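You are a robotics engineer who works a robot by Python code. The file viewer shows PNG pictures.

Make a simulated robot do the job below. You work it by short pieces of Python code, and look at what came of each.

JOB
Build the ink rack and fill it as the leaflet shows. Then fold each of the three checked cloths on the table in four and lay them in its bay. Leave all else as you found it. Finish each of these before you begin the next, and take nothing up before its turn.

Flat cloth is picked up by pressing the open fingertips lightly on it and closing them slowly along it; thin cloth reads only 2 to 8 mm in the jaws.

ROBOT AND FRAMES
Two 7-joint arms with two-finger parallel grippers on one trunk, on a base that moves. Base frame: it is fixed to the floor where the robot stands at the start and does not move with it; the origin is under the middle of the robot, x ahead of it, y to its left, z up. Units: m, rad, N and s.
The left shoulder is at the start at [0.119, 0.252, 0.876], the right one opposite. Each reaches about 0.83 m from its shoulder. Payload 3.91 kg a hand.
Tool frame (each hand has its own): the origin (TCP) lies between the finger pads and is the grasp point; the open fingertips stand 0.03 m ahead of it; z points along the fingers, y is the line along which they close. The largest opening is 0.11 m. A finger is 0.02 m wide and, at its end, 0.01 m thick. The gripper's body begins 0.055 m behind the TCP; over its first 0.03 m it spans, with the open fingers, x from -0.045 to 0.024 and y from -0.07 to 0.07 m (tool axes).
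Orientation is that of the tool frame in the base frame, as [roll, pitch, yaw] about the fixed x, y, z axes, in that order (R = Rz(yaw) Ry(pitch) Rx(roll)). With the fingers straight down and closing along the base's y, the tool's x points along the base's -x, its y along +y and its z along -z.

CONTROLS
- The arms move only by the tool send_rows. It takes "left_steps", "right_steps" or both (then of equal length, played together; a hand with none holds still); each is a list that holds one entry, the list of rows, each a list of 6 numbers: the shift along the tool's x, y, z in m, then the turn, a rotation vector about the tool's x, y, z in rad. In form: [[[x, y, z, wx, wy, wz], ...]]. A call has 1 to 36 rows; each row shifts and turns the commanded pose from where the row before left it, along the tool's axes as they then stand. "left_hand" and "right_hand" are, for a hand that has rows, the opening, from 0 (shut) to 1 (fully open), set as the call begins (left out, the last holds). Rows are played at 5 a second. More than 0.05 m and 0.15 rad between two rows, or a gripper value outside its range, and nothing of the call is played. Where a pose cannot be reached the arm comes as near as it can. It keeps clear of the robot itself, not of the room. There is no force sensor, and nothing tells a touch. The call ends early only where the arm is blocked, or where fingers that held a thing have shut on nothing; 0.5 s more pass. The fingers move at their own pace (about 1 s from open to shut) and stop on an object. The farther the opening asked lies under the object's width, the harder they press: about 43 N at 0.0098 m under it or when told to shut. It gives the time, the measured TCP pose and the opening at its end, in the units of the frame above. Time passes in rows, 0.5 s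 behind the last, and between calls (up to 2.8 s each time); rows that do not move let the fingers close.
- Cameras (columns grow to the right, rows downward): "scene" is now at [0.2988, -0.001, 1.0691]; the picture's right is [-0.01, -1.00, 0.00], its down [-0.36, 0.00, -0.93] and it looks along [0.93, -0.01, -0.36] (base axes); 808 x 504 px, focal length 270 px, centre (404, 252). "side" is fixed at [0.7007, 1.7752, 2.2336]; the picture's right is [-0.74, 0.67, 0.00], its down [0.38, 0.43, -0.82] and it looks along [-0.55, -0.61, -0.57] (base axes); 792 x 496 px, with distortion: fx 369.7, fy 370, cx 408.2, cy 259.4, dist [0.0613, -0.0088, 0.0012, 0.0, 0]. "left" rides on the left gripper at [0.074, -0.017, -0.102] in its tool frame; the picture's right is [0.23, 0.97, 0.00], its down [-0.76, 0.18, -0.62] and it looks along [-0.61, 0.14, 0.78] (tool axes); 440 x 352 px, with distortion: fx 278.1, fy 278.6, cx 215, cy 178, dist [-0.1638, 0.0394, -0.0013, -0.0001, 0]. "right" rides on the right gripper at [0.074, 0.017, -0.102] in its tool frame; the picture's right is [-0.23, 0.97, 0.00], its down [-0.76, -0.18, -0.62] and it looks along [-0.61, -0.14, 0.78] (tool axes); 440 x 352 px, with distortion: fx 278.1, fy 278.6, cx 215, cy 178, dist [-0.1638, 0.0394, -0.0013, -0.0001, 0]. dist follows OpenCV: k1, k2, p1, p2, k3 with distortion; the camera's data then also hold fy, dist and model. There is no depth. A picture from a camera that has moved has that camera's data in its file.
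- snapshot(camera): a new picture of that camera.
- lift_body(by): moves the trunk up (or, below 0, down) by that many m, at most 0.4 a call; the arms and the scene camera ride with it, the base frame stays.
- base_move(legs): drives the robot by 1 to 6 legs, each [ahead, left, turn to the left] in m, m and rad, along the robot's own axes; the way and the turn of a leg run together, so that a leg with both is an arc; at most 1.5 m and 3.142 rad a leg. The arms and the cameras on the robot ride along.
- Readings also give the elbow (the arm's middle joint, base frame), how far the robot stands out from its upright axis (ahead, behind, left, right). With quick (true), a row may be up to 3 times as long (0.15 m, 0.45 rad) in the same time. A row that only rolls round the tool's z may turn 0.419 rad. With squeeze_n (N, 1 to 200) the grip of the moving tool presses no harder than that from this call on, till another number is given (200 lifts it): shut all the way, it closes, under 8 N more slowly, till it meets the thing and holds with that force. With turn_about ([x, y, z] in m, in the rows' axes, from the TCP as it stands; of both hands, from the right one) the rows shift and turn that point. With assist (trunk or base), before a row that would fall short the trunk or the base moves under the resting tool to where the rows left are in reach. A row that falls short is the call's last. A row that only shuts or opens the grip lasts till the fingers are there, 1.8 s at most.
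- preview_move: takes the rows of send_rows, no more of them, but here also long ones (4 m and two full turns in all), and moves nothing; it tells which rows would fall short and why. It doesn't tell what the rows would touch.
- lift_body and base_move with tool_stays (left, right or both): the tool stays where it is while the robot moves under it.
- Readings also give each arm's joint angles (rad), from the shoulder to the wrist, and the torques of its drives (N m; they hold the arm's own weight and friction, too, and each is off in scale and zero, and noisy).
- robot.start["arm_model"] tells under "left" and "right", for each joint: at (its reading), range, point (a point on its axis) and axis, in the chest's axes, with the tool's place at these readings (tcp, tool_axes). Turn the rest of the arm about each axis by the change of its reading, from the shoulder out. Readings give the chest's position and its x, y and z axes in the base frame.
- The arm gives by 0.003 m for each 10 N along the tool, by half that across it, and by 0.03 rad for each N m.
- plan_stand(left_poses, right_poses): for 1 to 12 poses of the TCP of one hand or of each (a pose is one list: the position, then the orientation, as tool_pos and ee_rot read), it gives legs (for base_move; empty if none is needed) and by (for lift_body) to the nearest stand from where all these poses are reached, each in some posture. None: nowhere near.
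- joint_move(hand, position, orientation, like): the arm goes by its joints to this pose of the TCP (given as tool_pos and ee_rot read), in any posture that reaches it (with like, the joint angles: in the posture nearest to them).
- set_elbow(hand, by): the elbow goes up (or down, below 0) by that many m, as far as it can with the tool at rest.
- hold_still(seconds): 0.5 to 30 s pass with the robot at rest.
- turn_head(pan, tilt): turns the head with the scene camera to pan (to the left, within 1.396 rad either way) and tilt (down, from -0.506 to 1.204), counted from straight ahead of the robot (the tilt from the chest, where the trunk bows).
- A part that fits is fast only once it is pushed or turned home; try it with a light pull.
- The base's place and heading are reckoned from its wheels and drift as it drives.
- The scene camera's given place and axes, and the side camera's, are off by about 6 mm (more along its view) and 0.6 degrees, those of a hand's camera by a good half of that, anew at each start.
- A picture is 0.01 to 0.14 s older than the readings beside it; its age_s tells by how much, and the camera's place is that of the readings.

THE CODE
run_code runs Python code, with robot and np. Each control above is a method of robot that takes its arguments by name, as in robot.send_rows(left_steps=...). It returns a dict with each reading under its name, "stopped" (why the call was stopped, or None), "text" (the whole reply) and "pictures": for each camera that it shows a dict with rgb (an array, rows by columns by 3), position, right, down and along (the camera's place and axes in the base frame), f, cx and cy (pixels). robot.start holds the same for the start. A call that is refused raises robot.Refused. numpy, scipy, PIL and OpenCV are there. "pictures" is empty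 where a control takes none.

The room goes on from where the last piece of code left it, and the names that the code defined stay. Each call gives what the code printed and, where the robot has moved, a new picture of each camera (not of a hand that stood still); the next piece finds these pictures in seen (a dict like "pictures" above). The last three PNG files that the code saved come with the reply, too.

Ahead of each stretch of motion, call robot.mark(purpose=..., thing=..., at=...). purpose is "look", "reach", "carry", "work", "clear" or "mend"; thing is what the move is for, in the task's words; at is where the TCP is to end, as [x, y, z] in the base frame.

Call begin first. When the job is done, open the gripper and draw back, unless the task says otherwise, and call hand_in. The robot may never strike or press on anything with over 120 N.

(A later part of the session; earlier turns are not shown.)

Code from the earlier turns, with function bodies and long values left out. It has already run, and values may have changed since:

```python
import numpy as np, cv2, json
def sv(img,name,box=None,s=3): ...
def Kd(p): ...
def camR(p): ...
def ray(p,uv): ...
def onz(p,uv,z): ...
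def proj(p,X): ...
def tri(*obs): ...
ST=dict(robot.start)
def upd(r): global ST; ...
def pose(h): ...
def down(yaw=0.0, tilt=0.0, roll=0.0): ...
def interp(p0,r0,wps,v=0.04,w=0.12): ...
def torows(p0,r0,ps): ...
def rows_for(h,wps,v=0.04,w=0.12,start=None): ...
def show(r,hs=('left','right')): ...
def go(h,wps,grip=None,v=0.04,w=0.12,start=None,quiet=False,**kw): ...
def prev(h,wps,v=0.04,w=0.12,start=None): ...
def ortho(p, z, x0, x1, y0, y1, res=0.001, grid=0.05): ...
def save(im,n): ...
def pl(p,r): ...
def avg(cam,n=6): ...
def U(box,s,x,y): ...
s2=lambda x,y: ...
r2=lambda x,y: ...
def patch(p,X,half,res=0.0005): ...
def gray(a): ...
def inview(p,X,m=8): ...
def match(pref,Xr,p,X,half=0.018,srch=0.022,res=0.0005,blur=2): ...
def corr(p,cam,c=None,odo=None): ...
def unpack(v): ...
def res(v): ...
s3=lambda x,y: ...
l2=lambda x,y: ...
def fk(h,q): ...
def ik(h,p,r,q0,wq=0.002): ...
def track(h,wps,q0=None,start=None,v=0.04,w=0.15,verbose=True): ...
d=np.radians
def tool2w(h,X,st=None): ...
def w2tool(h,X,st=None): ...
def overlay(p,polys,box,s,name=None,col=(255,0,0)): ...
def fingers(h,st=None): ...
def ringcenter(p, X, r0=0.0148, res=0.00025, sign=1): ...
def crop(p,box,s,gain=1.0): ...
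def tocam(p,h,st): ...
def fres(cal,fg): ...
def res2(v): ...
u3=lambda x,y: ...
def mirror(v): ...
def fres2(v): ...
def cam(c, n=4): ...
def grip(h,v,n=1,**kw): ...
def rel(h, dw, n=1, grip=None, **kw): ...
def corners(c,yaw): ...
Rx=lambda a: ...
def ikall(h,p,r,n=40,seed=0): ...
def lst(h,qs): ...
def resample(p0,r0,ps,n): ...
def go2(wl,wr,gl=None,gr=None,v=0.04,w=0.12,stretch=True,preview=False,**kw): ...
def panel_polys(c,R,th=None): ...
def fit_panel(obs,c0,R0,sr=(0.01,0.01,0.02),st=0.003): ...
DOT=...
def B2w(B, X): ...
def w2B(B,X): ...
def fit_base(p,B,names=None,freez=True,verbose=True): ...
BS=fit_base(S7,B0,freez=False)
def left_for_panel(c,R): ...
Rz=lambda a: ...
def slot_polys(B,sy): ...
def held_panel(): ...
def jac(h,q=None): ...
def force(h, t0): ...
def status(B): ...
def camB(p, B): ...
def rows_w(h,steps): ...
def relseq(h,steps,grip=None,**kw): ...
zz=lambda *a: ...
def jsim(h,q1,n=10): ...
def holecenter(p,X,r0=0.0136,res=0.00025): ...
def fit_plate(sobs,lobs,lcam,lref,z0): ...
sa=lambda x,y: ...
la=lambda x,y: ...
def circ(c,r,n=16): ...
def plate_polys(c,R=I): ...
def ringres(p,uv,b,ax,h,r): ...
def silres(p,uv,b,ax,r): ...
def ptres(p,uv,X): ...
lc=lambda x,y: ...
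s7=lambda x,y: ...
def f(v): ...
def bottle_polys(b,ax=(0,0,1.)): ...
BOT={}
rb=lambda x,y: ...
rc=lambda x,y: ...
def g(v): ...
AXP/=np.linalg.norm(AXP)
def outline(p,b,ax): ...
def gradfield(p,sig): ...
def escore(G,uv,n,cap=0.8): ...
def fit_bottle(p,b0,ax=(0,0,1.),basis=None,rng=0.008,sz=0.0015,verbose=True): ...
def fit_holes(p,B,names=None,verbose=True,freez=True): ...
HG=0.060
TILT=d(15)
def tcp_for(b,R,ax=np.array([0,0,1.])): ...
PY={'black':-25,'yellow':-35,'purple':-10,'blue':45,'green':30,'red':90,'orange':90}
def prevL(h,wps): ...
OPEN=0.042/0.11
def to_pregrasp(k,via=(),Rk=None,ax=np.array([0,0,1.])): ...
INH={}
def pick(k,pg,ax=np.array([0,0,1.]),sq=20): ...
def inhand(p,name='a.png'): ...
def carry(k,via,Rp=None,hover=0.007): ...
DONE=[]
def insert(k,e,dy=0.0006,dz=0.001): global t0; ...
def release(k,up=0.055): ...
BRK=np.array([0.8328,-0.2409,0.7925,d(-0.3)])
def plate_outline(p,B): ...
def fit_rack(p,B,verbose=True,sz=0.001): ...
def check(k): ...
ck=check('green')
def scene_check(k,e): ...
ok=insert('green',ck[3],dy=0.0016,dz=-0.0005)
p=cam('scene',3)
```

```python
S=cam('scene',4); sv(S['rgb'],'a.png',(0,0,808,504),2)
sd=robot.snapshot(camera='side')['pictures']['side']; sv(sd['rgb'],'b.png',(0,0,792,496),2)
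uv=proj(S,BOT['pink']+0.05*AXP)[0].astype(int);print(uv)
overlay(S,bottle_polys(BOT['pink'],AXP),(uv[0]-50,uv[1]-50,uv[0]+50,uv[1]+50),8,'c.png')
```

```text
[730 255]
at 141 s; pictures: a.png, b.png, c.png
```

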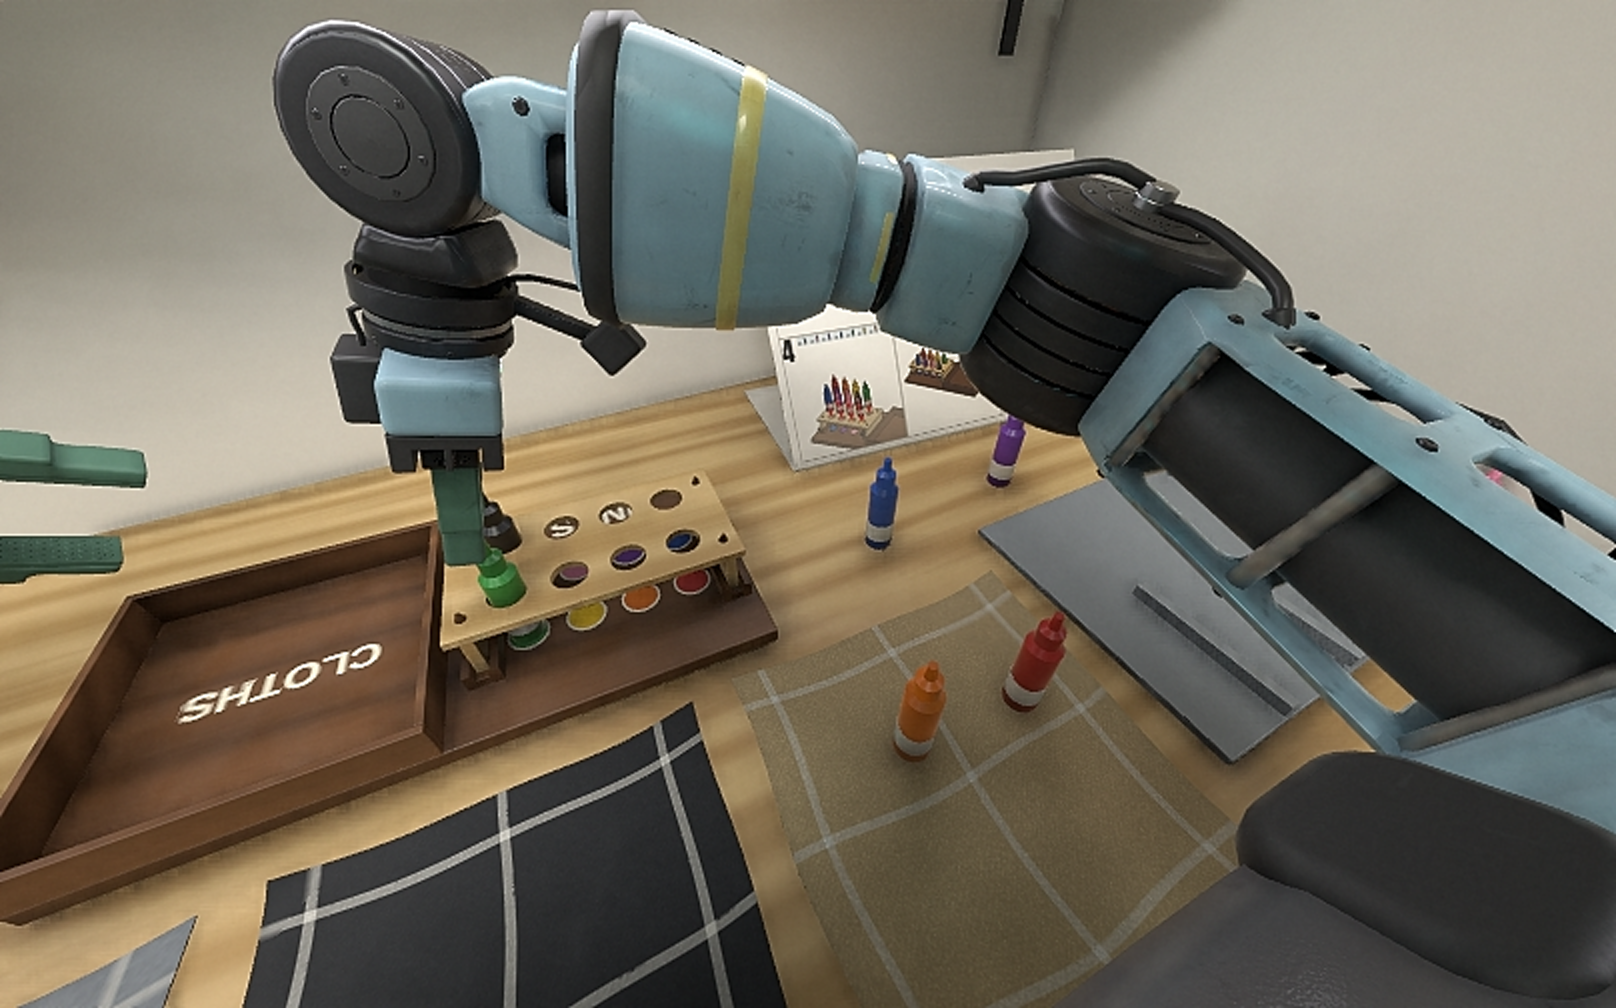

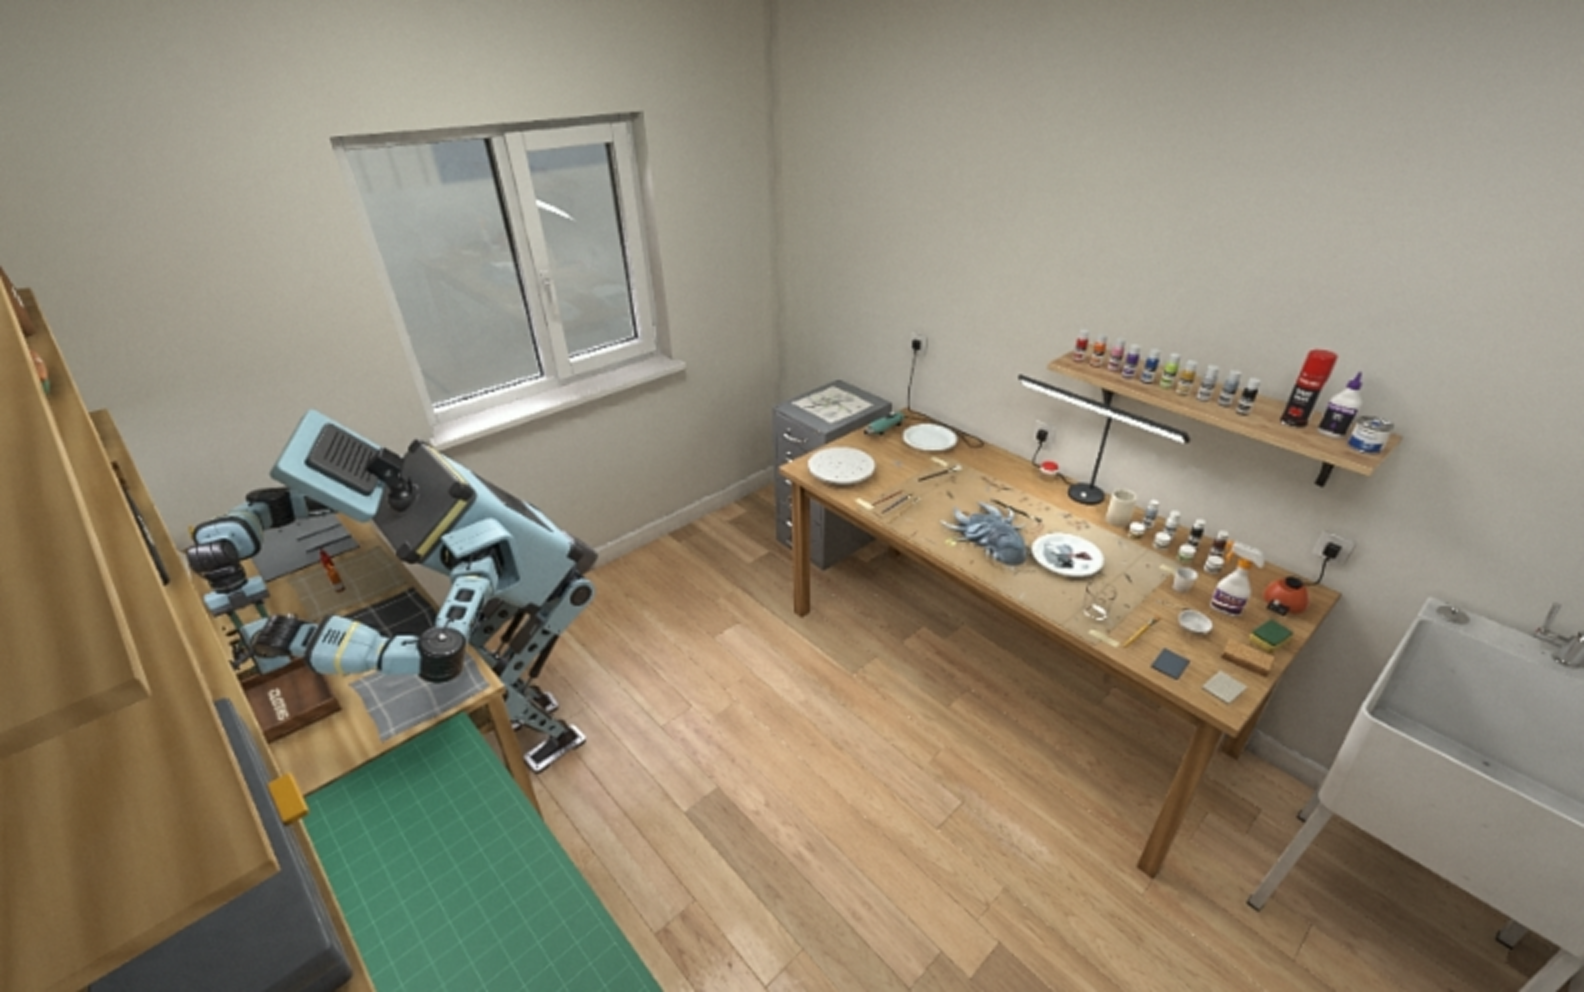

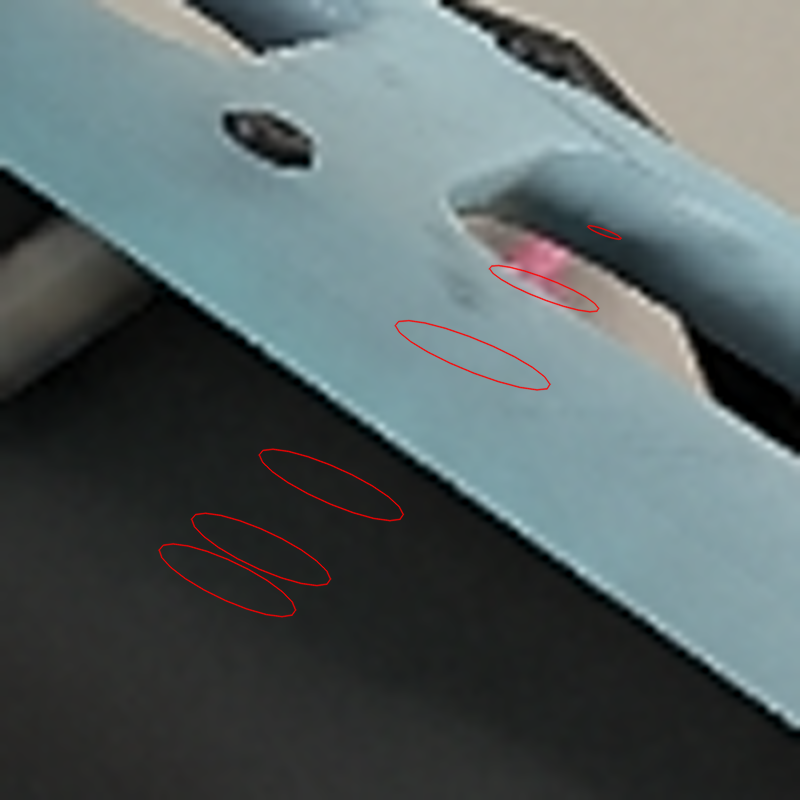

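```python
Rk=down(d(-90),d(32));g_=tcp_for(BOT['pink'],Rk,AXP)+[0,0.004,0]
w_=[([0.78,-0.45,0.97],down(d(30),d(20))),([0.66,-0.72,0.97],down(d(-50),d(25))),(g_+[0,0.04,0.075],Rk)]
rr=prevL('right',w_+[(g_,Rk)])
if 'every row' in rr['text']:
    robot.mark(purpose='reach',thing='pink ink bottle',at=list(g_))
    go('right',w_,grip=OPEN,v=0.046,w=0.14)
    p=cam('right');b,sc=fit_bottle(p,BOT['pink'],AXP)
    uv=proj(p,b+0.05*AXP)[0].astype(int);x0=int(np.clip(uv[0]-90,0,260));y0=int(np.clip(uv[1]-90,0,172))
    overlay(p,bottle_polys(b,AXP),(x0,y0,x0+180,y0+180),5,'a.png');print(b,ST['right_joint angles'] if 'right_joint angles' in ST else '')
```

```text
every row is in reach
stopped: None t 146.2
right [0.5582, -0.877, 0.9378] [-3.142, 0.564, 1.569] w 0.0417 q [2.258, 1.852, -1.237, 2.011, 1.122, -1.963, 1.538] el [0.2711, -0.8, 0.99]
bottle fit shift mm [-0.46  0.56 -0.08] score 0.67
[ 0.5561 -0.9205  0.7848] [2.258, 1.852, -1.237, 2.011, 1.122, -1.963, 1.538]
at 146 s; pictures: scene, right, side, a.png
```

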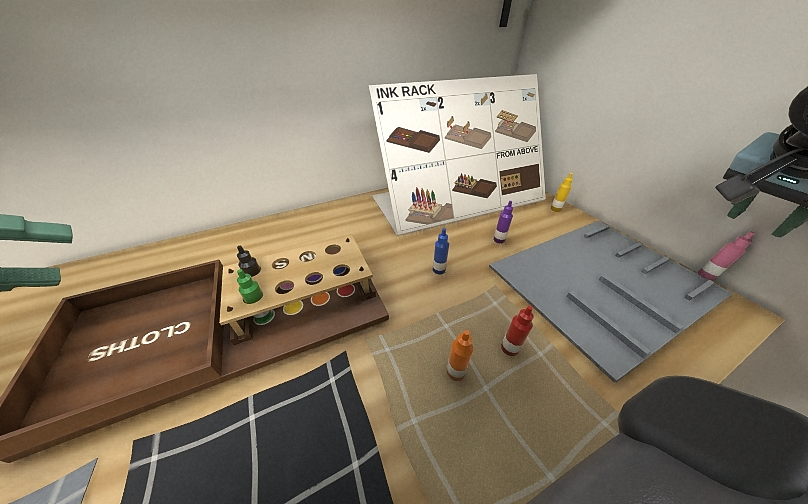

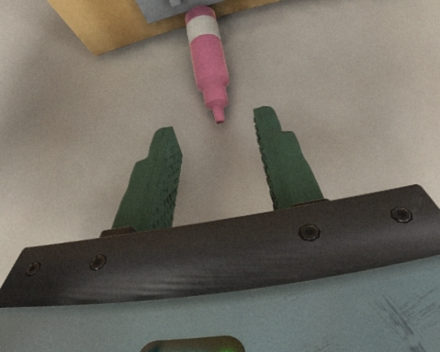

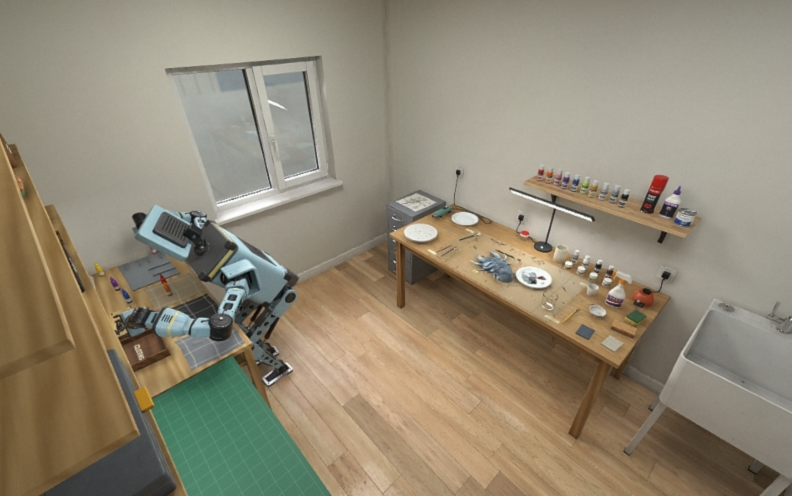

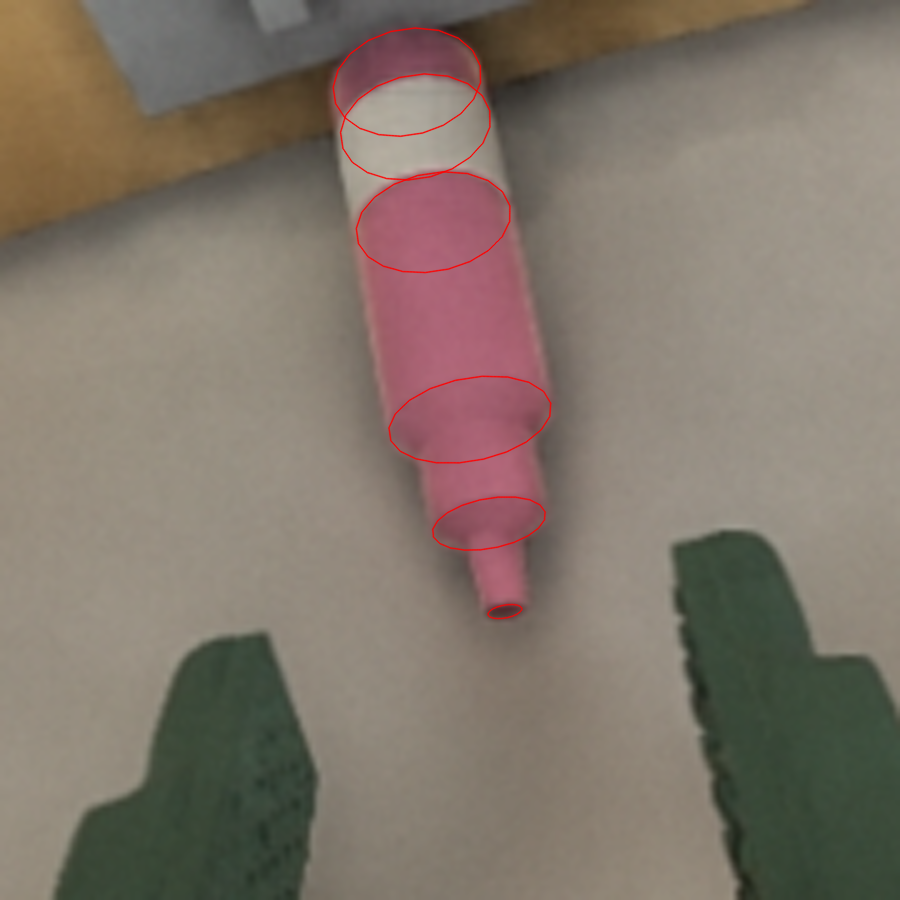

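```python
g_=tcp_for(b,Rk,AXP)+[0,0.0035,-0.0005];print(g_)
go('right',[(g_+[0,0.016,0.032],Rk,0.024),(g_+[0,0.003,0.008],Rk,0.016),(g_,Rk,0.009)])
p=cam('right');b2,sc=fit_bottle(p,b,AXP,rng=0.004)
print('bottle in tool',w2tool('right',b2+HG*AXP))
overlay(p,bottle_polys(b2,AXP),(110,0,330,200),4,'a.png')
```

```text
[ 0.5567 -0.9159  0.8605]
stopped: None t 147.7
right [0.557, -0.9159, 0.8604] [3.14, 0.559, 1.571] w 0.0417 q [2.112, 1.923, -1.388, 1.946, 1.077, -1.649, 1.56] el [0.2501, -0.7949, 0.9971]
bottle fit shift mm [-0.26  0.95  0.83] score 0.63
bottle in tool [-0.0029 -0.0005  0.0202]
at 148 s; pictures: scene, right, side, a.png
```

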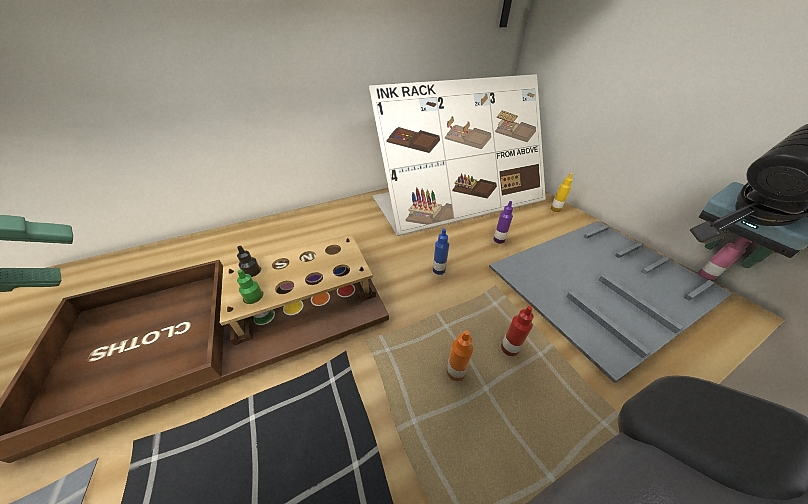

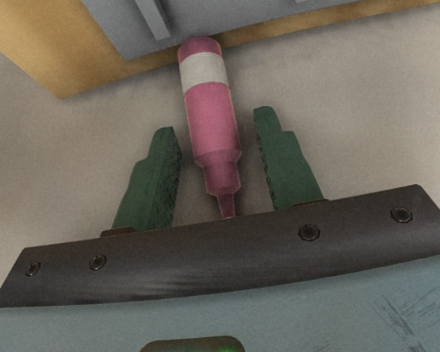

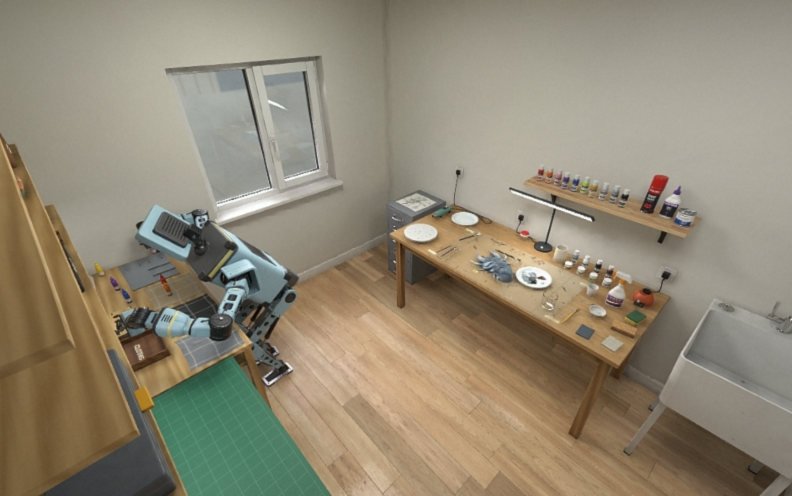

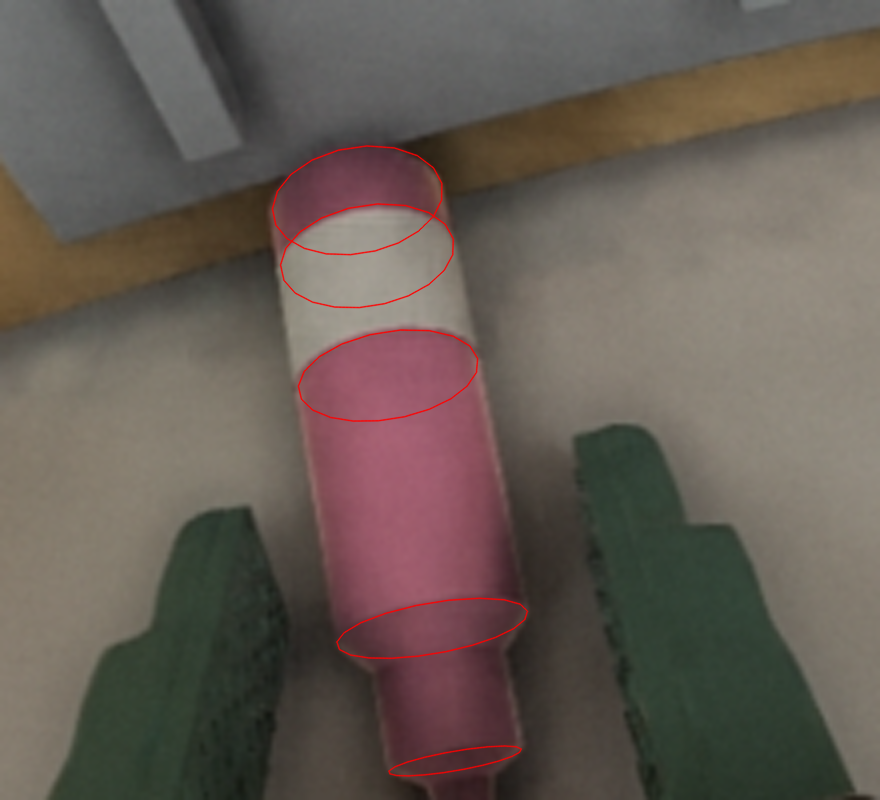

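```python
grip('right',0,squeeze_n=20)
INH['b']=w2tool('right',b2);INH['ax']=pose('right')[1].inv().apply(AXP)
p=cam('right');bb,aa=inhand(p);print(aa, np.degrees(np.arctan2(-aa[0],-aa[2])))
overlay(p,bottle_polys(tool2w('right',bb),pose('right')[1].apply(aa)),(110,0,330,200),4,'a.png')
```

```text
stopped: None t 149.2
right [0.5569, -0.9158, 0.8607] [3.14, 0.559, 1.571] w 0.0238 q [2.112, 1.923, -1.386, 1.946, 1.077, -1.649, 1.56] el [0.249, -0.7951, 0.9969]
in hand: shift mm [-0.26  0.6   0.23] tilt deg [-0.35 -0.29] score 0.66 bottom in tool [ 0.0364 -0.0003  0.0656]
[-0.6535  0.0073 -0.7569] 40.80498740160356
at 149 s; pictures: scene, right, side, a.png
```

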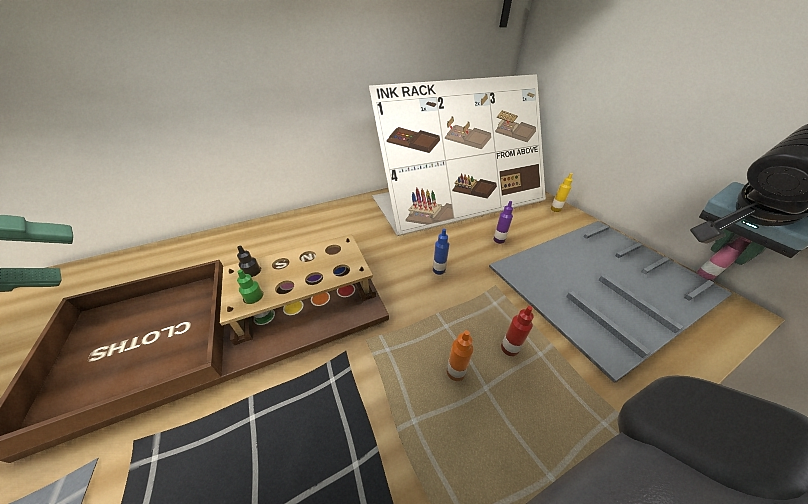

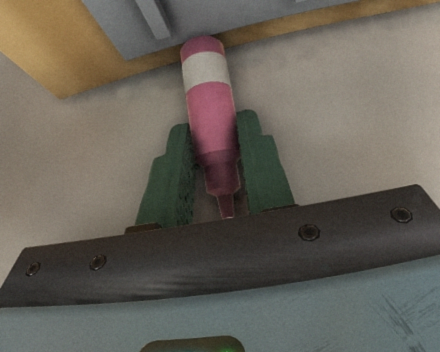

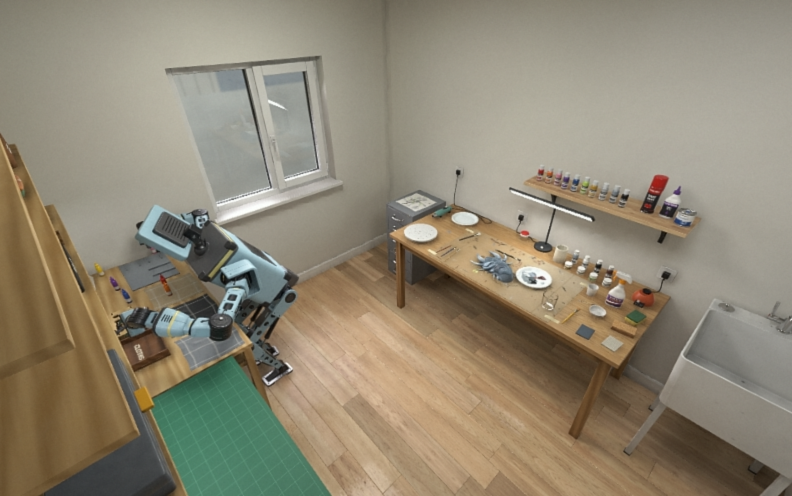

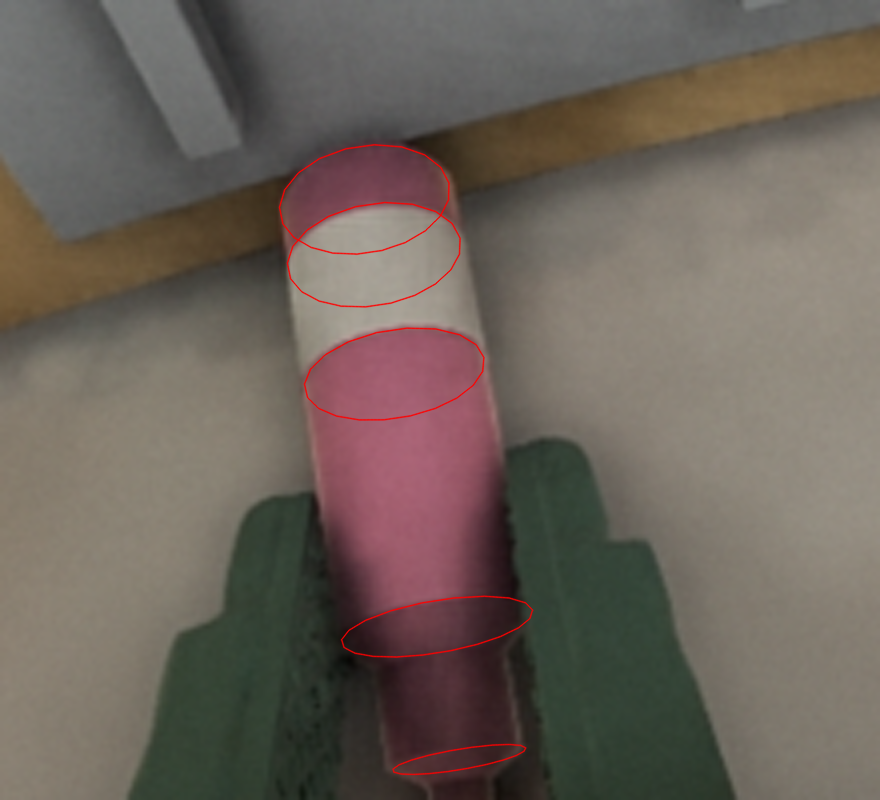

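```python
INH['b']=bb;INH['ax']=aa
p_,R_=pose('right');Rp=down(d(90),d(41))
via=[(p_+[0,0.014,0.026],R_,0.018),(p_+[0.01,0.06,0.085],R_),([0.66,-0.72,0.975],down(d(-45),d(32))),([0.78,-0.47,0.98],down(d(45),d(36)))]
hole=B2w(BRK,[*DOT['pink'],0]);h_=hole-Rp.apply(INH['b']);print(h_)
w_=via+[(h_+[0,-0.05,0.085],Rp),(h_+[0,-0.004,0.046+0.019],Rp,0.025),(h_+[0,0,0.053],Rp,0.013),(h_,Rp)]
rr=prevL('right',w_)
```

```text
[ 0.8609 -0.235   0.8659]
every row is in reach
at 149 s; pictures: scene, side
```

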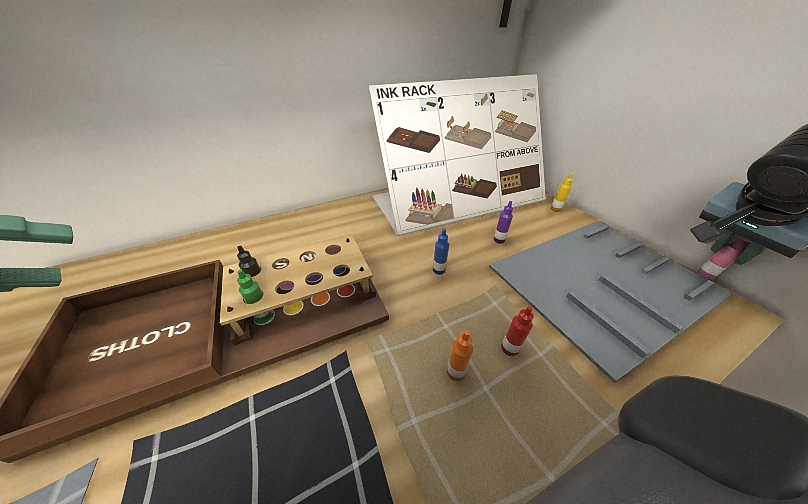

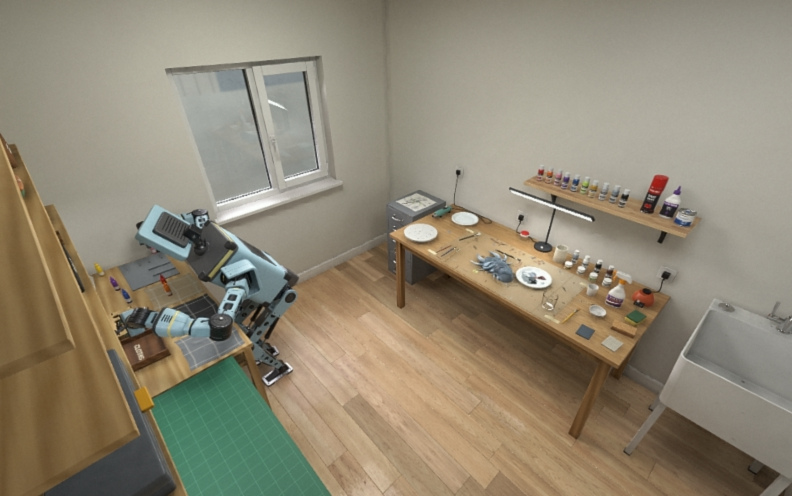

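```python
ck=carry('pink',via,Rp)
bs=scene_check('pink',ck[3])
```

```text
every row is in reach
stopped: None t 156.6
right [0.8588, -0.2345, 0.9189] [3.138, 0.719, -1.574] w 0.0238 q [1.995, 0.312, -0.934, 1.321, 1.644, -1.478, -0.625] el [0.6549, -0.55, 0.93]
in hand: shift mm [-0.15 -0.4  -1.34] tilt deg [-0.5  -0.32] score 0.77 bottom in tool [ 0.037  -0.0004  0.0668]
rack [ 0.8326 -0.2402  0.7919] yaw -0.23 score 0.81 56
bottom vs hole mm [-2.   0.4  6.4] axis deg [ 0.1 -0.9]
scene: dy -1.0 mm, dz 1.8 mm, score 0.71 [ 0.8302 -0.2357  0.7954 -0.0077]
at 157 s; pictures: scene, right, side, a.png, b.png
```

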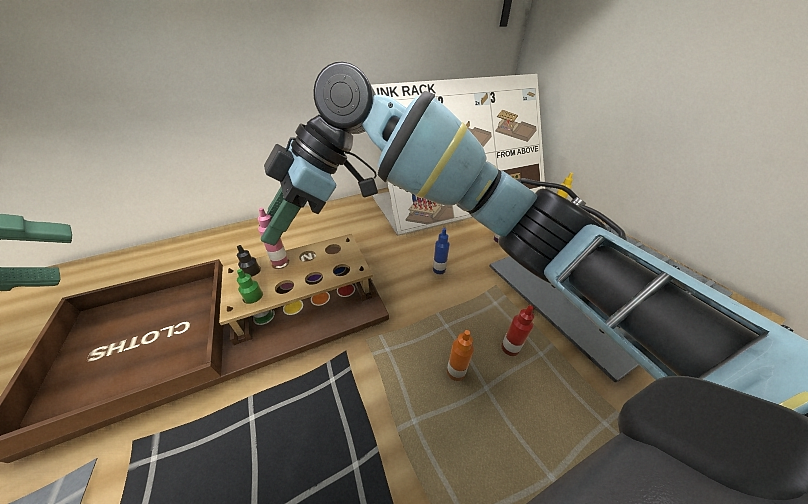

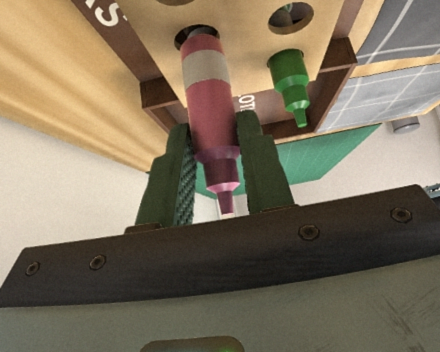

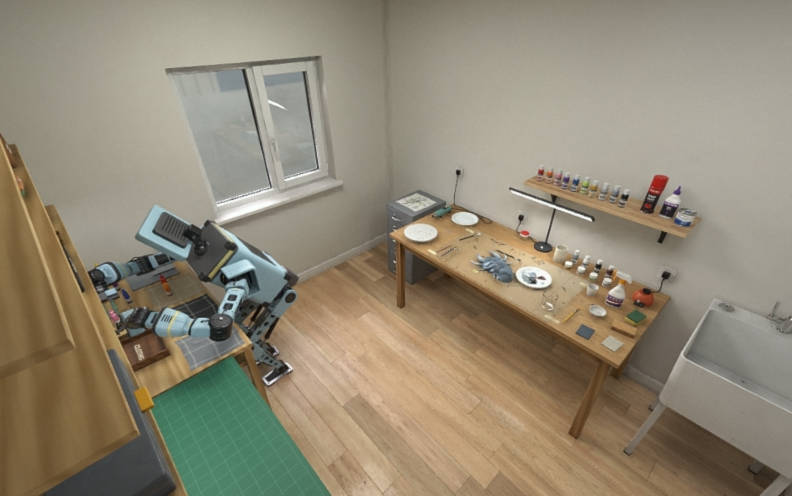

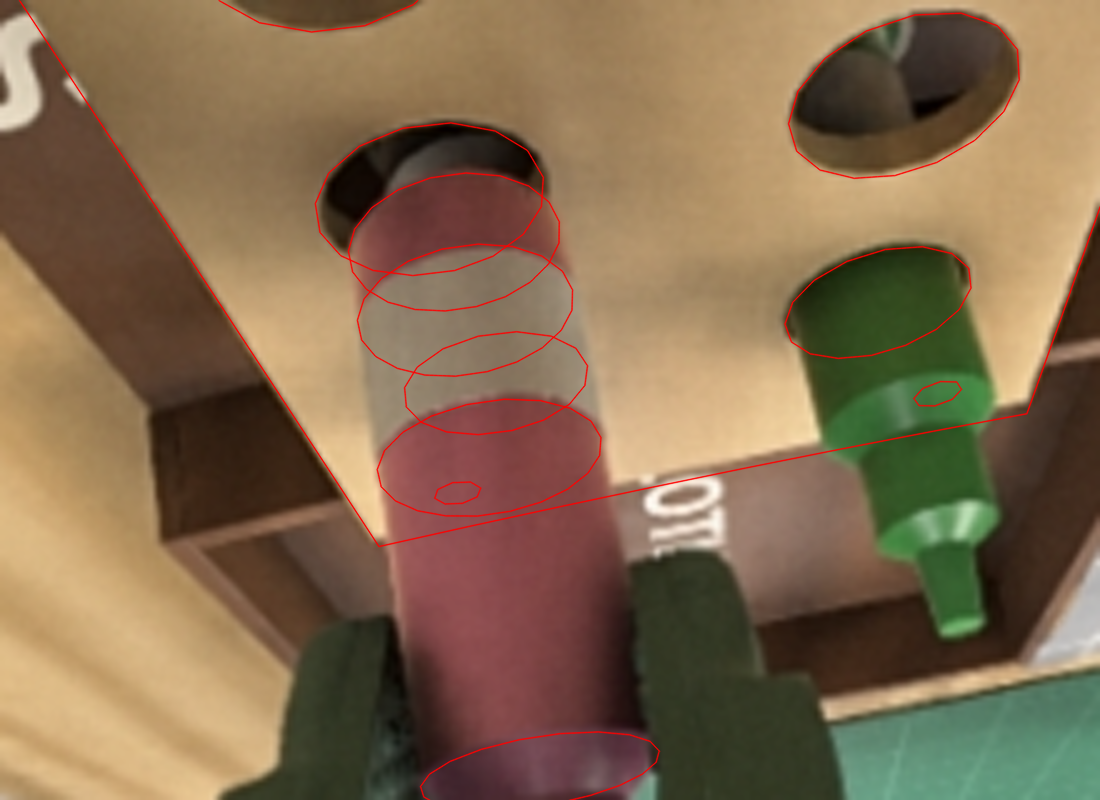

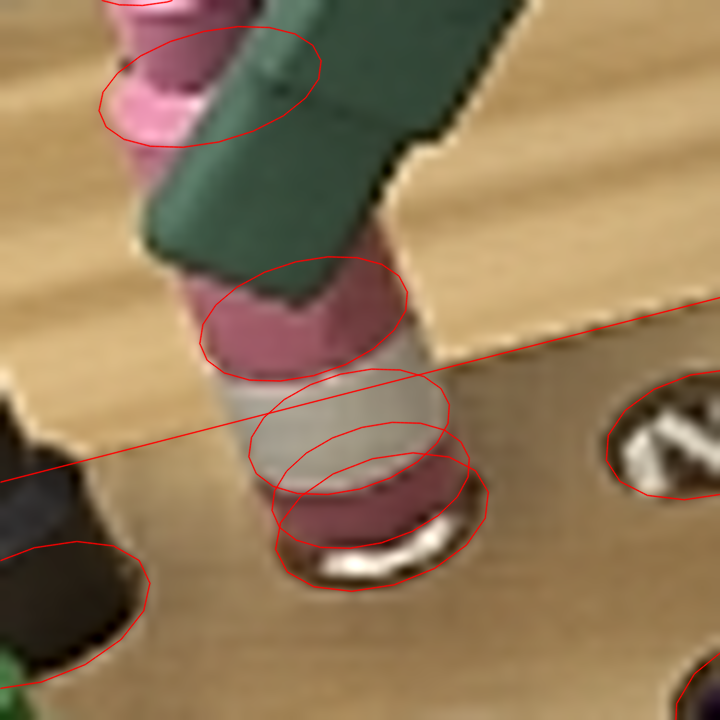

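```python
ok=insert('pink',ck[3],dy=0.0014,dz=-0.0018);print(ok,pose('right')[0])
```

```text
stopped: None t 157.9
right [0.8612, -0.2338, 0.9036] [3.14, 0.719, -1.572] w 0.0238 q [1.969, 0.312, -0.939, 1.319, 1.628, -1.461, -0.642] el [0.654, -0.5499, 0.9219]
tq [20.63, -0.93, 7.56, 2.68, 0.49, 0.37, -0.04]
F [ 1.   1.   0.5 -0.3  0.2  0.2] lag mm 0.3
stopped: None t 159.1
right [0.8613, -0.2334, 0.8687] [3.138, 0.719, -1.572] w 0.0238 q [1.915, 0.328, -0.97, 1.333, 1.614, -1.408, -0.675] el [0.649, -0.5551, 0.9052]
tq [20.28, -0.09, 7.68, 2.97, 0.29, 0.51, 0.04]
F [-0.6 -0.1 -0.2 -0.1 -0.2 -0.2] lag mm 0.9
True [ 0.8613 -0.2334  0.8687]
at 159 s; pictures: scene, right, side
```

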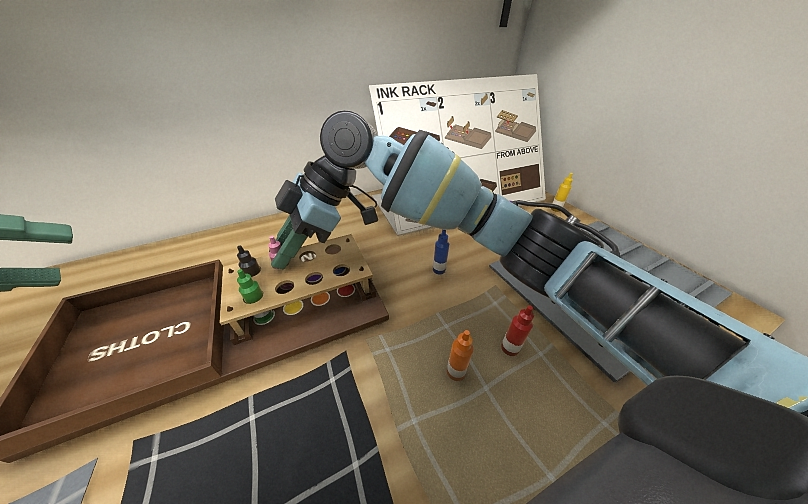

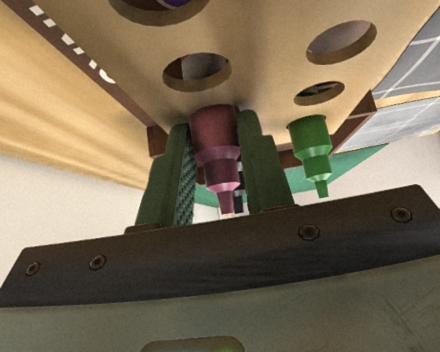

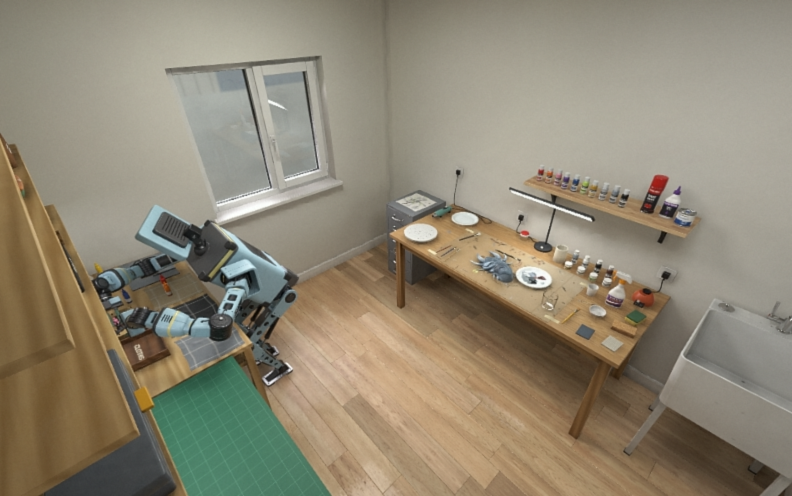

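```python
via=release('pink',0.06)
p_,R_=pose('right')
via=[(p_+[0,-0.012,0.03],R_,0.018),(p_+[-0.005,-0.035,0.07],down(d(90),d(35)),0.028),([0.80,-0.42,0.97],down(d(65),d(20)))]
pg=to_pregrasp('yellow',via)
```

```text
stopped: None t 159.6
right [0.8613, -0.2333, 0.8687] [3.138, 0.719, -1.572] w 0.0367 q [1.915, 0.328, -0.97, 1.333, 1.614, -1.408, -0.675] el [0.649, -0.5551, 0.9052]
every row is in reach
stopped: None t 164.9
right [0.8507, -0.8576, 0.9348] [-3.14, 0.26, 2.094] w 0.0417 q [2.264, 0.935, -1.056, 0.78, 0.981, -1.792, 0.761] el [0.553, -0.7239, 1.008]
bottle fit shift mm [-6.41 -3.73 -0.22] score 0.81
at 165 s; pictures: scene, right, side, a.png
```

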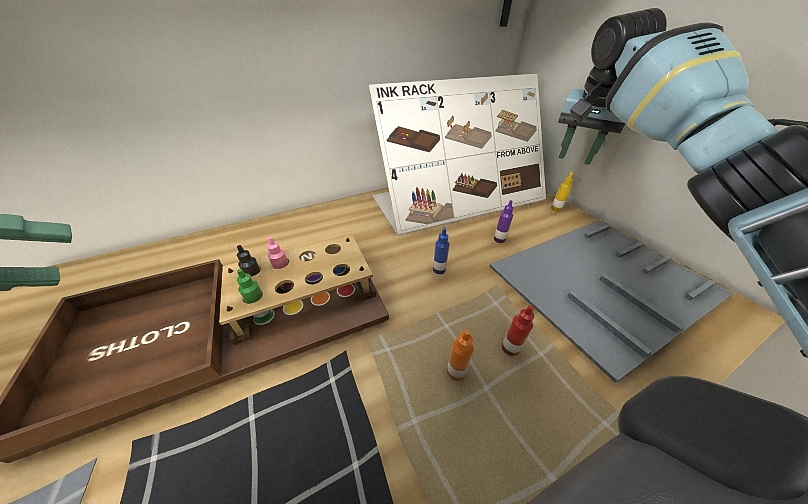

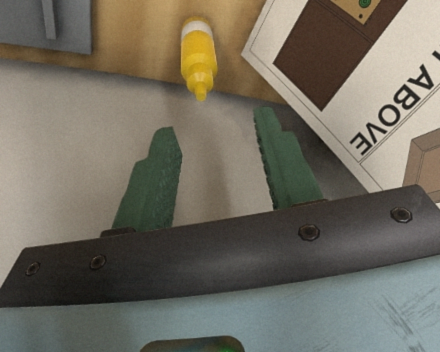

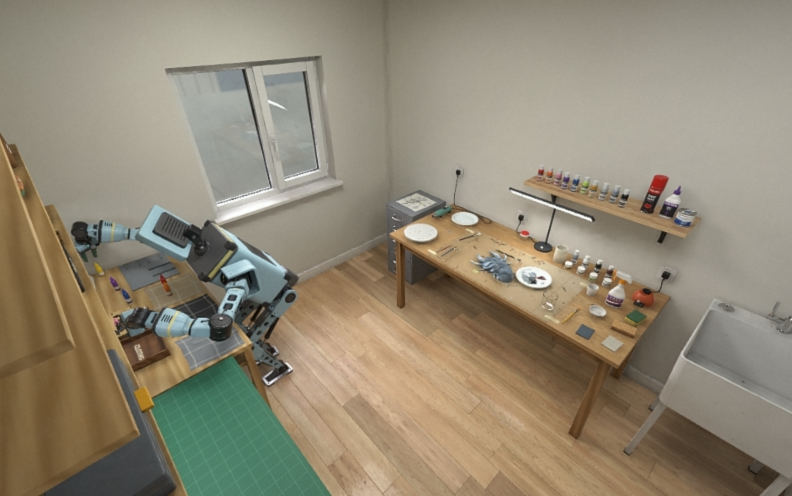

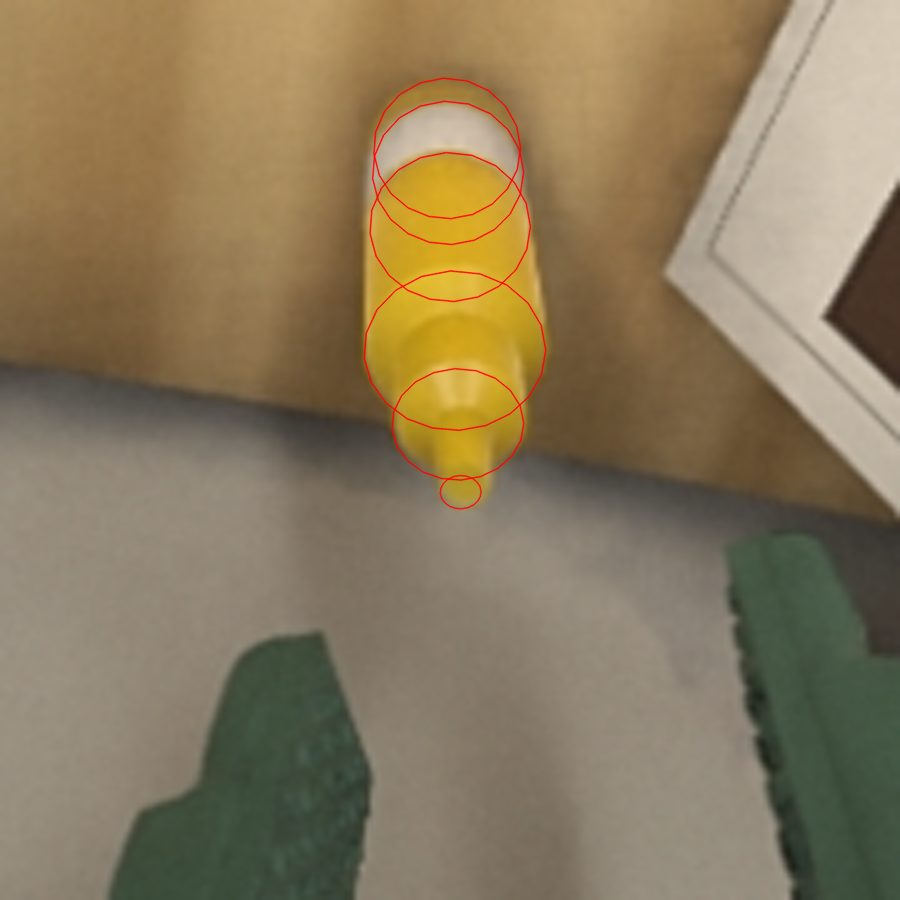

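```python
p=cam('right');S=cam('scene')
c0=onz(p,(242,55),0.779);print('leaflet corner',c0, onz(S,(545,201),0.779))
# side edge: intersect two planes
def plane(p,a,b):
    ra,rb=ray(p,a),ray(p,b)
    ra=ra[1] if isinstance(ra,tuple) else ra; rb=rb[1] if isinstance(rb,tuple) else rb
    n=np.cross(np.ravel(ra),np.ravel(rb));return n/np.linalg.norm(n)
n1=plane(p,(242,55),(365,190));n2=plane(S,(545,201),(537,73));e=np.cross(n1,n2);e/=np.linalg.norm(e);e*=np.sign(e[2]);print(e)
b,sc,Rk=pg;g_=tcp_for(b,Rk)
for x in(-0.045,0.024):
  for y in(-0.07,0.07):
    c_=g_+Rk.apply([x,y,-0.055]);print(c_.round(3),'leaflet x at that z',(np.ravel(c0)+e*(c_[2]-0.779)/e[2]).round(3))
```

```text
leaflet corner [ 0.8926 -0.8773  0.779 ] [ 0.8925 -0.8674  0.779 ]
[0.4712 0.0017 0.882 ]
[ 0.798 -0.921  0.923] leaflet x at that z [ 0.969 -0.877  0.923]
[ 0.919 -0.851  0.923] leaflet x at that z [ 0.969 -0.877  0.923]
[ 0.765 -0.864  0.905] leaflet x at that z [ 0.96  -0.877  0.905]
[ 0.886 -0.794  0.905] leaflet x at that z [ 0.96  -0.877  0.905]
at 165 s; pictures: none, as the robot has not moved
```

```python
ok=pick('yellow',pg);print(ok)
if ok:
    p_,R_=pose('right')
    ck=carry('yellow',[(p_+[0,0,0.03],R_,0.02),(p_+[-0.035,0.04,0.118],R_),([0.78,-0.62,0.985],down(d(10),TILT)),([0.78,-0.43,0.98],down(d(70),TILT))])
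    if ck: bs=scene_check('yellow',ck[3])
```

```text
stopped: None t 167.5
right [0.8439, -0.8613, 0.8572] [-3.14, 0.265, 2.098] w 0.0238 q [2.075, 1.037, -1.075, 0.935, 1.075, -1.662, 0.855] el [0.5281, -0.745, 0.9699]
True
every row is in reach
stopped: None t 174.3
right [0.8058, -0.2239, 0.9248] [-3.136, 0.264, -1.571] w 0.0238 q [2.258, 0.258, -1.251, 1.414, 1.663, -1.66, -0.382] el [0.663, -0.5279, 1.007]
in hand: shift mm [ 0.43 -0.55 -0.74] tilt deg [-0.07 -0.33] score 0.79 bottom in tool [0.0153 0.0002 0.0779]
rack [ 0.8335 -0.2403  0.7931] yaw -0.38 score 0.74 67
bottom vs hole mm [0.7 0.2 6.5] axis deg [ 0.1 -0. ]
scene: dy -1.2 mm, dz 3.0 mm, score 0.71 [ 0.8301 -0.2356  0.7954 -0.0077]
at 174 s; pictures: scene, right, side, a.png, b.png
```

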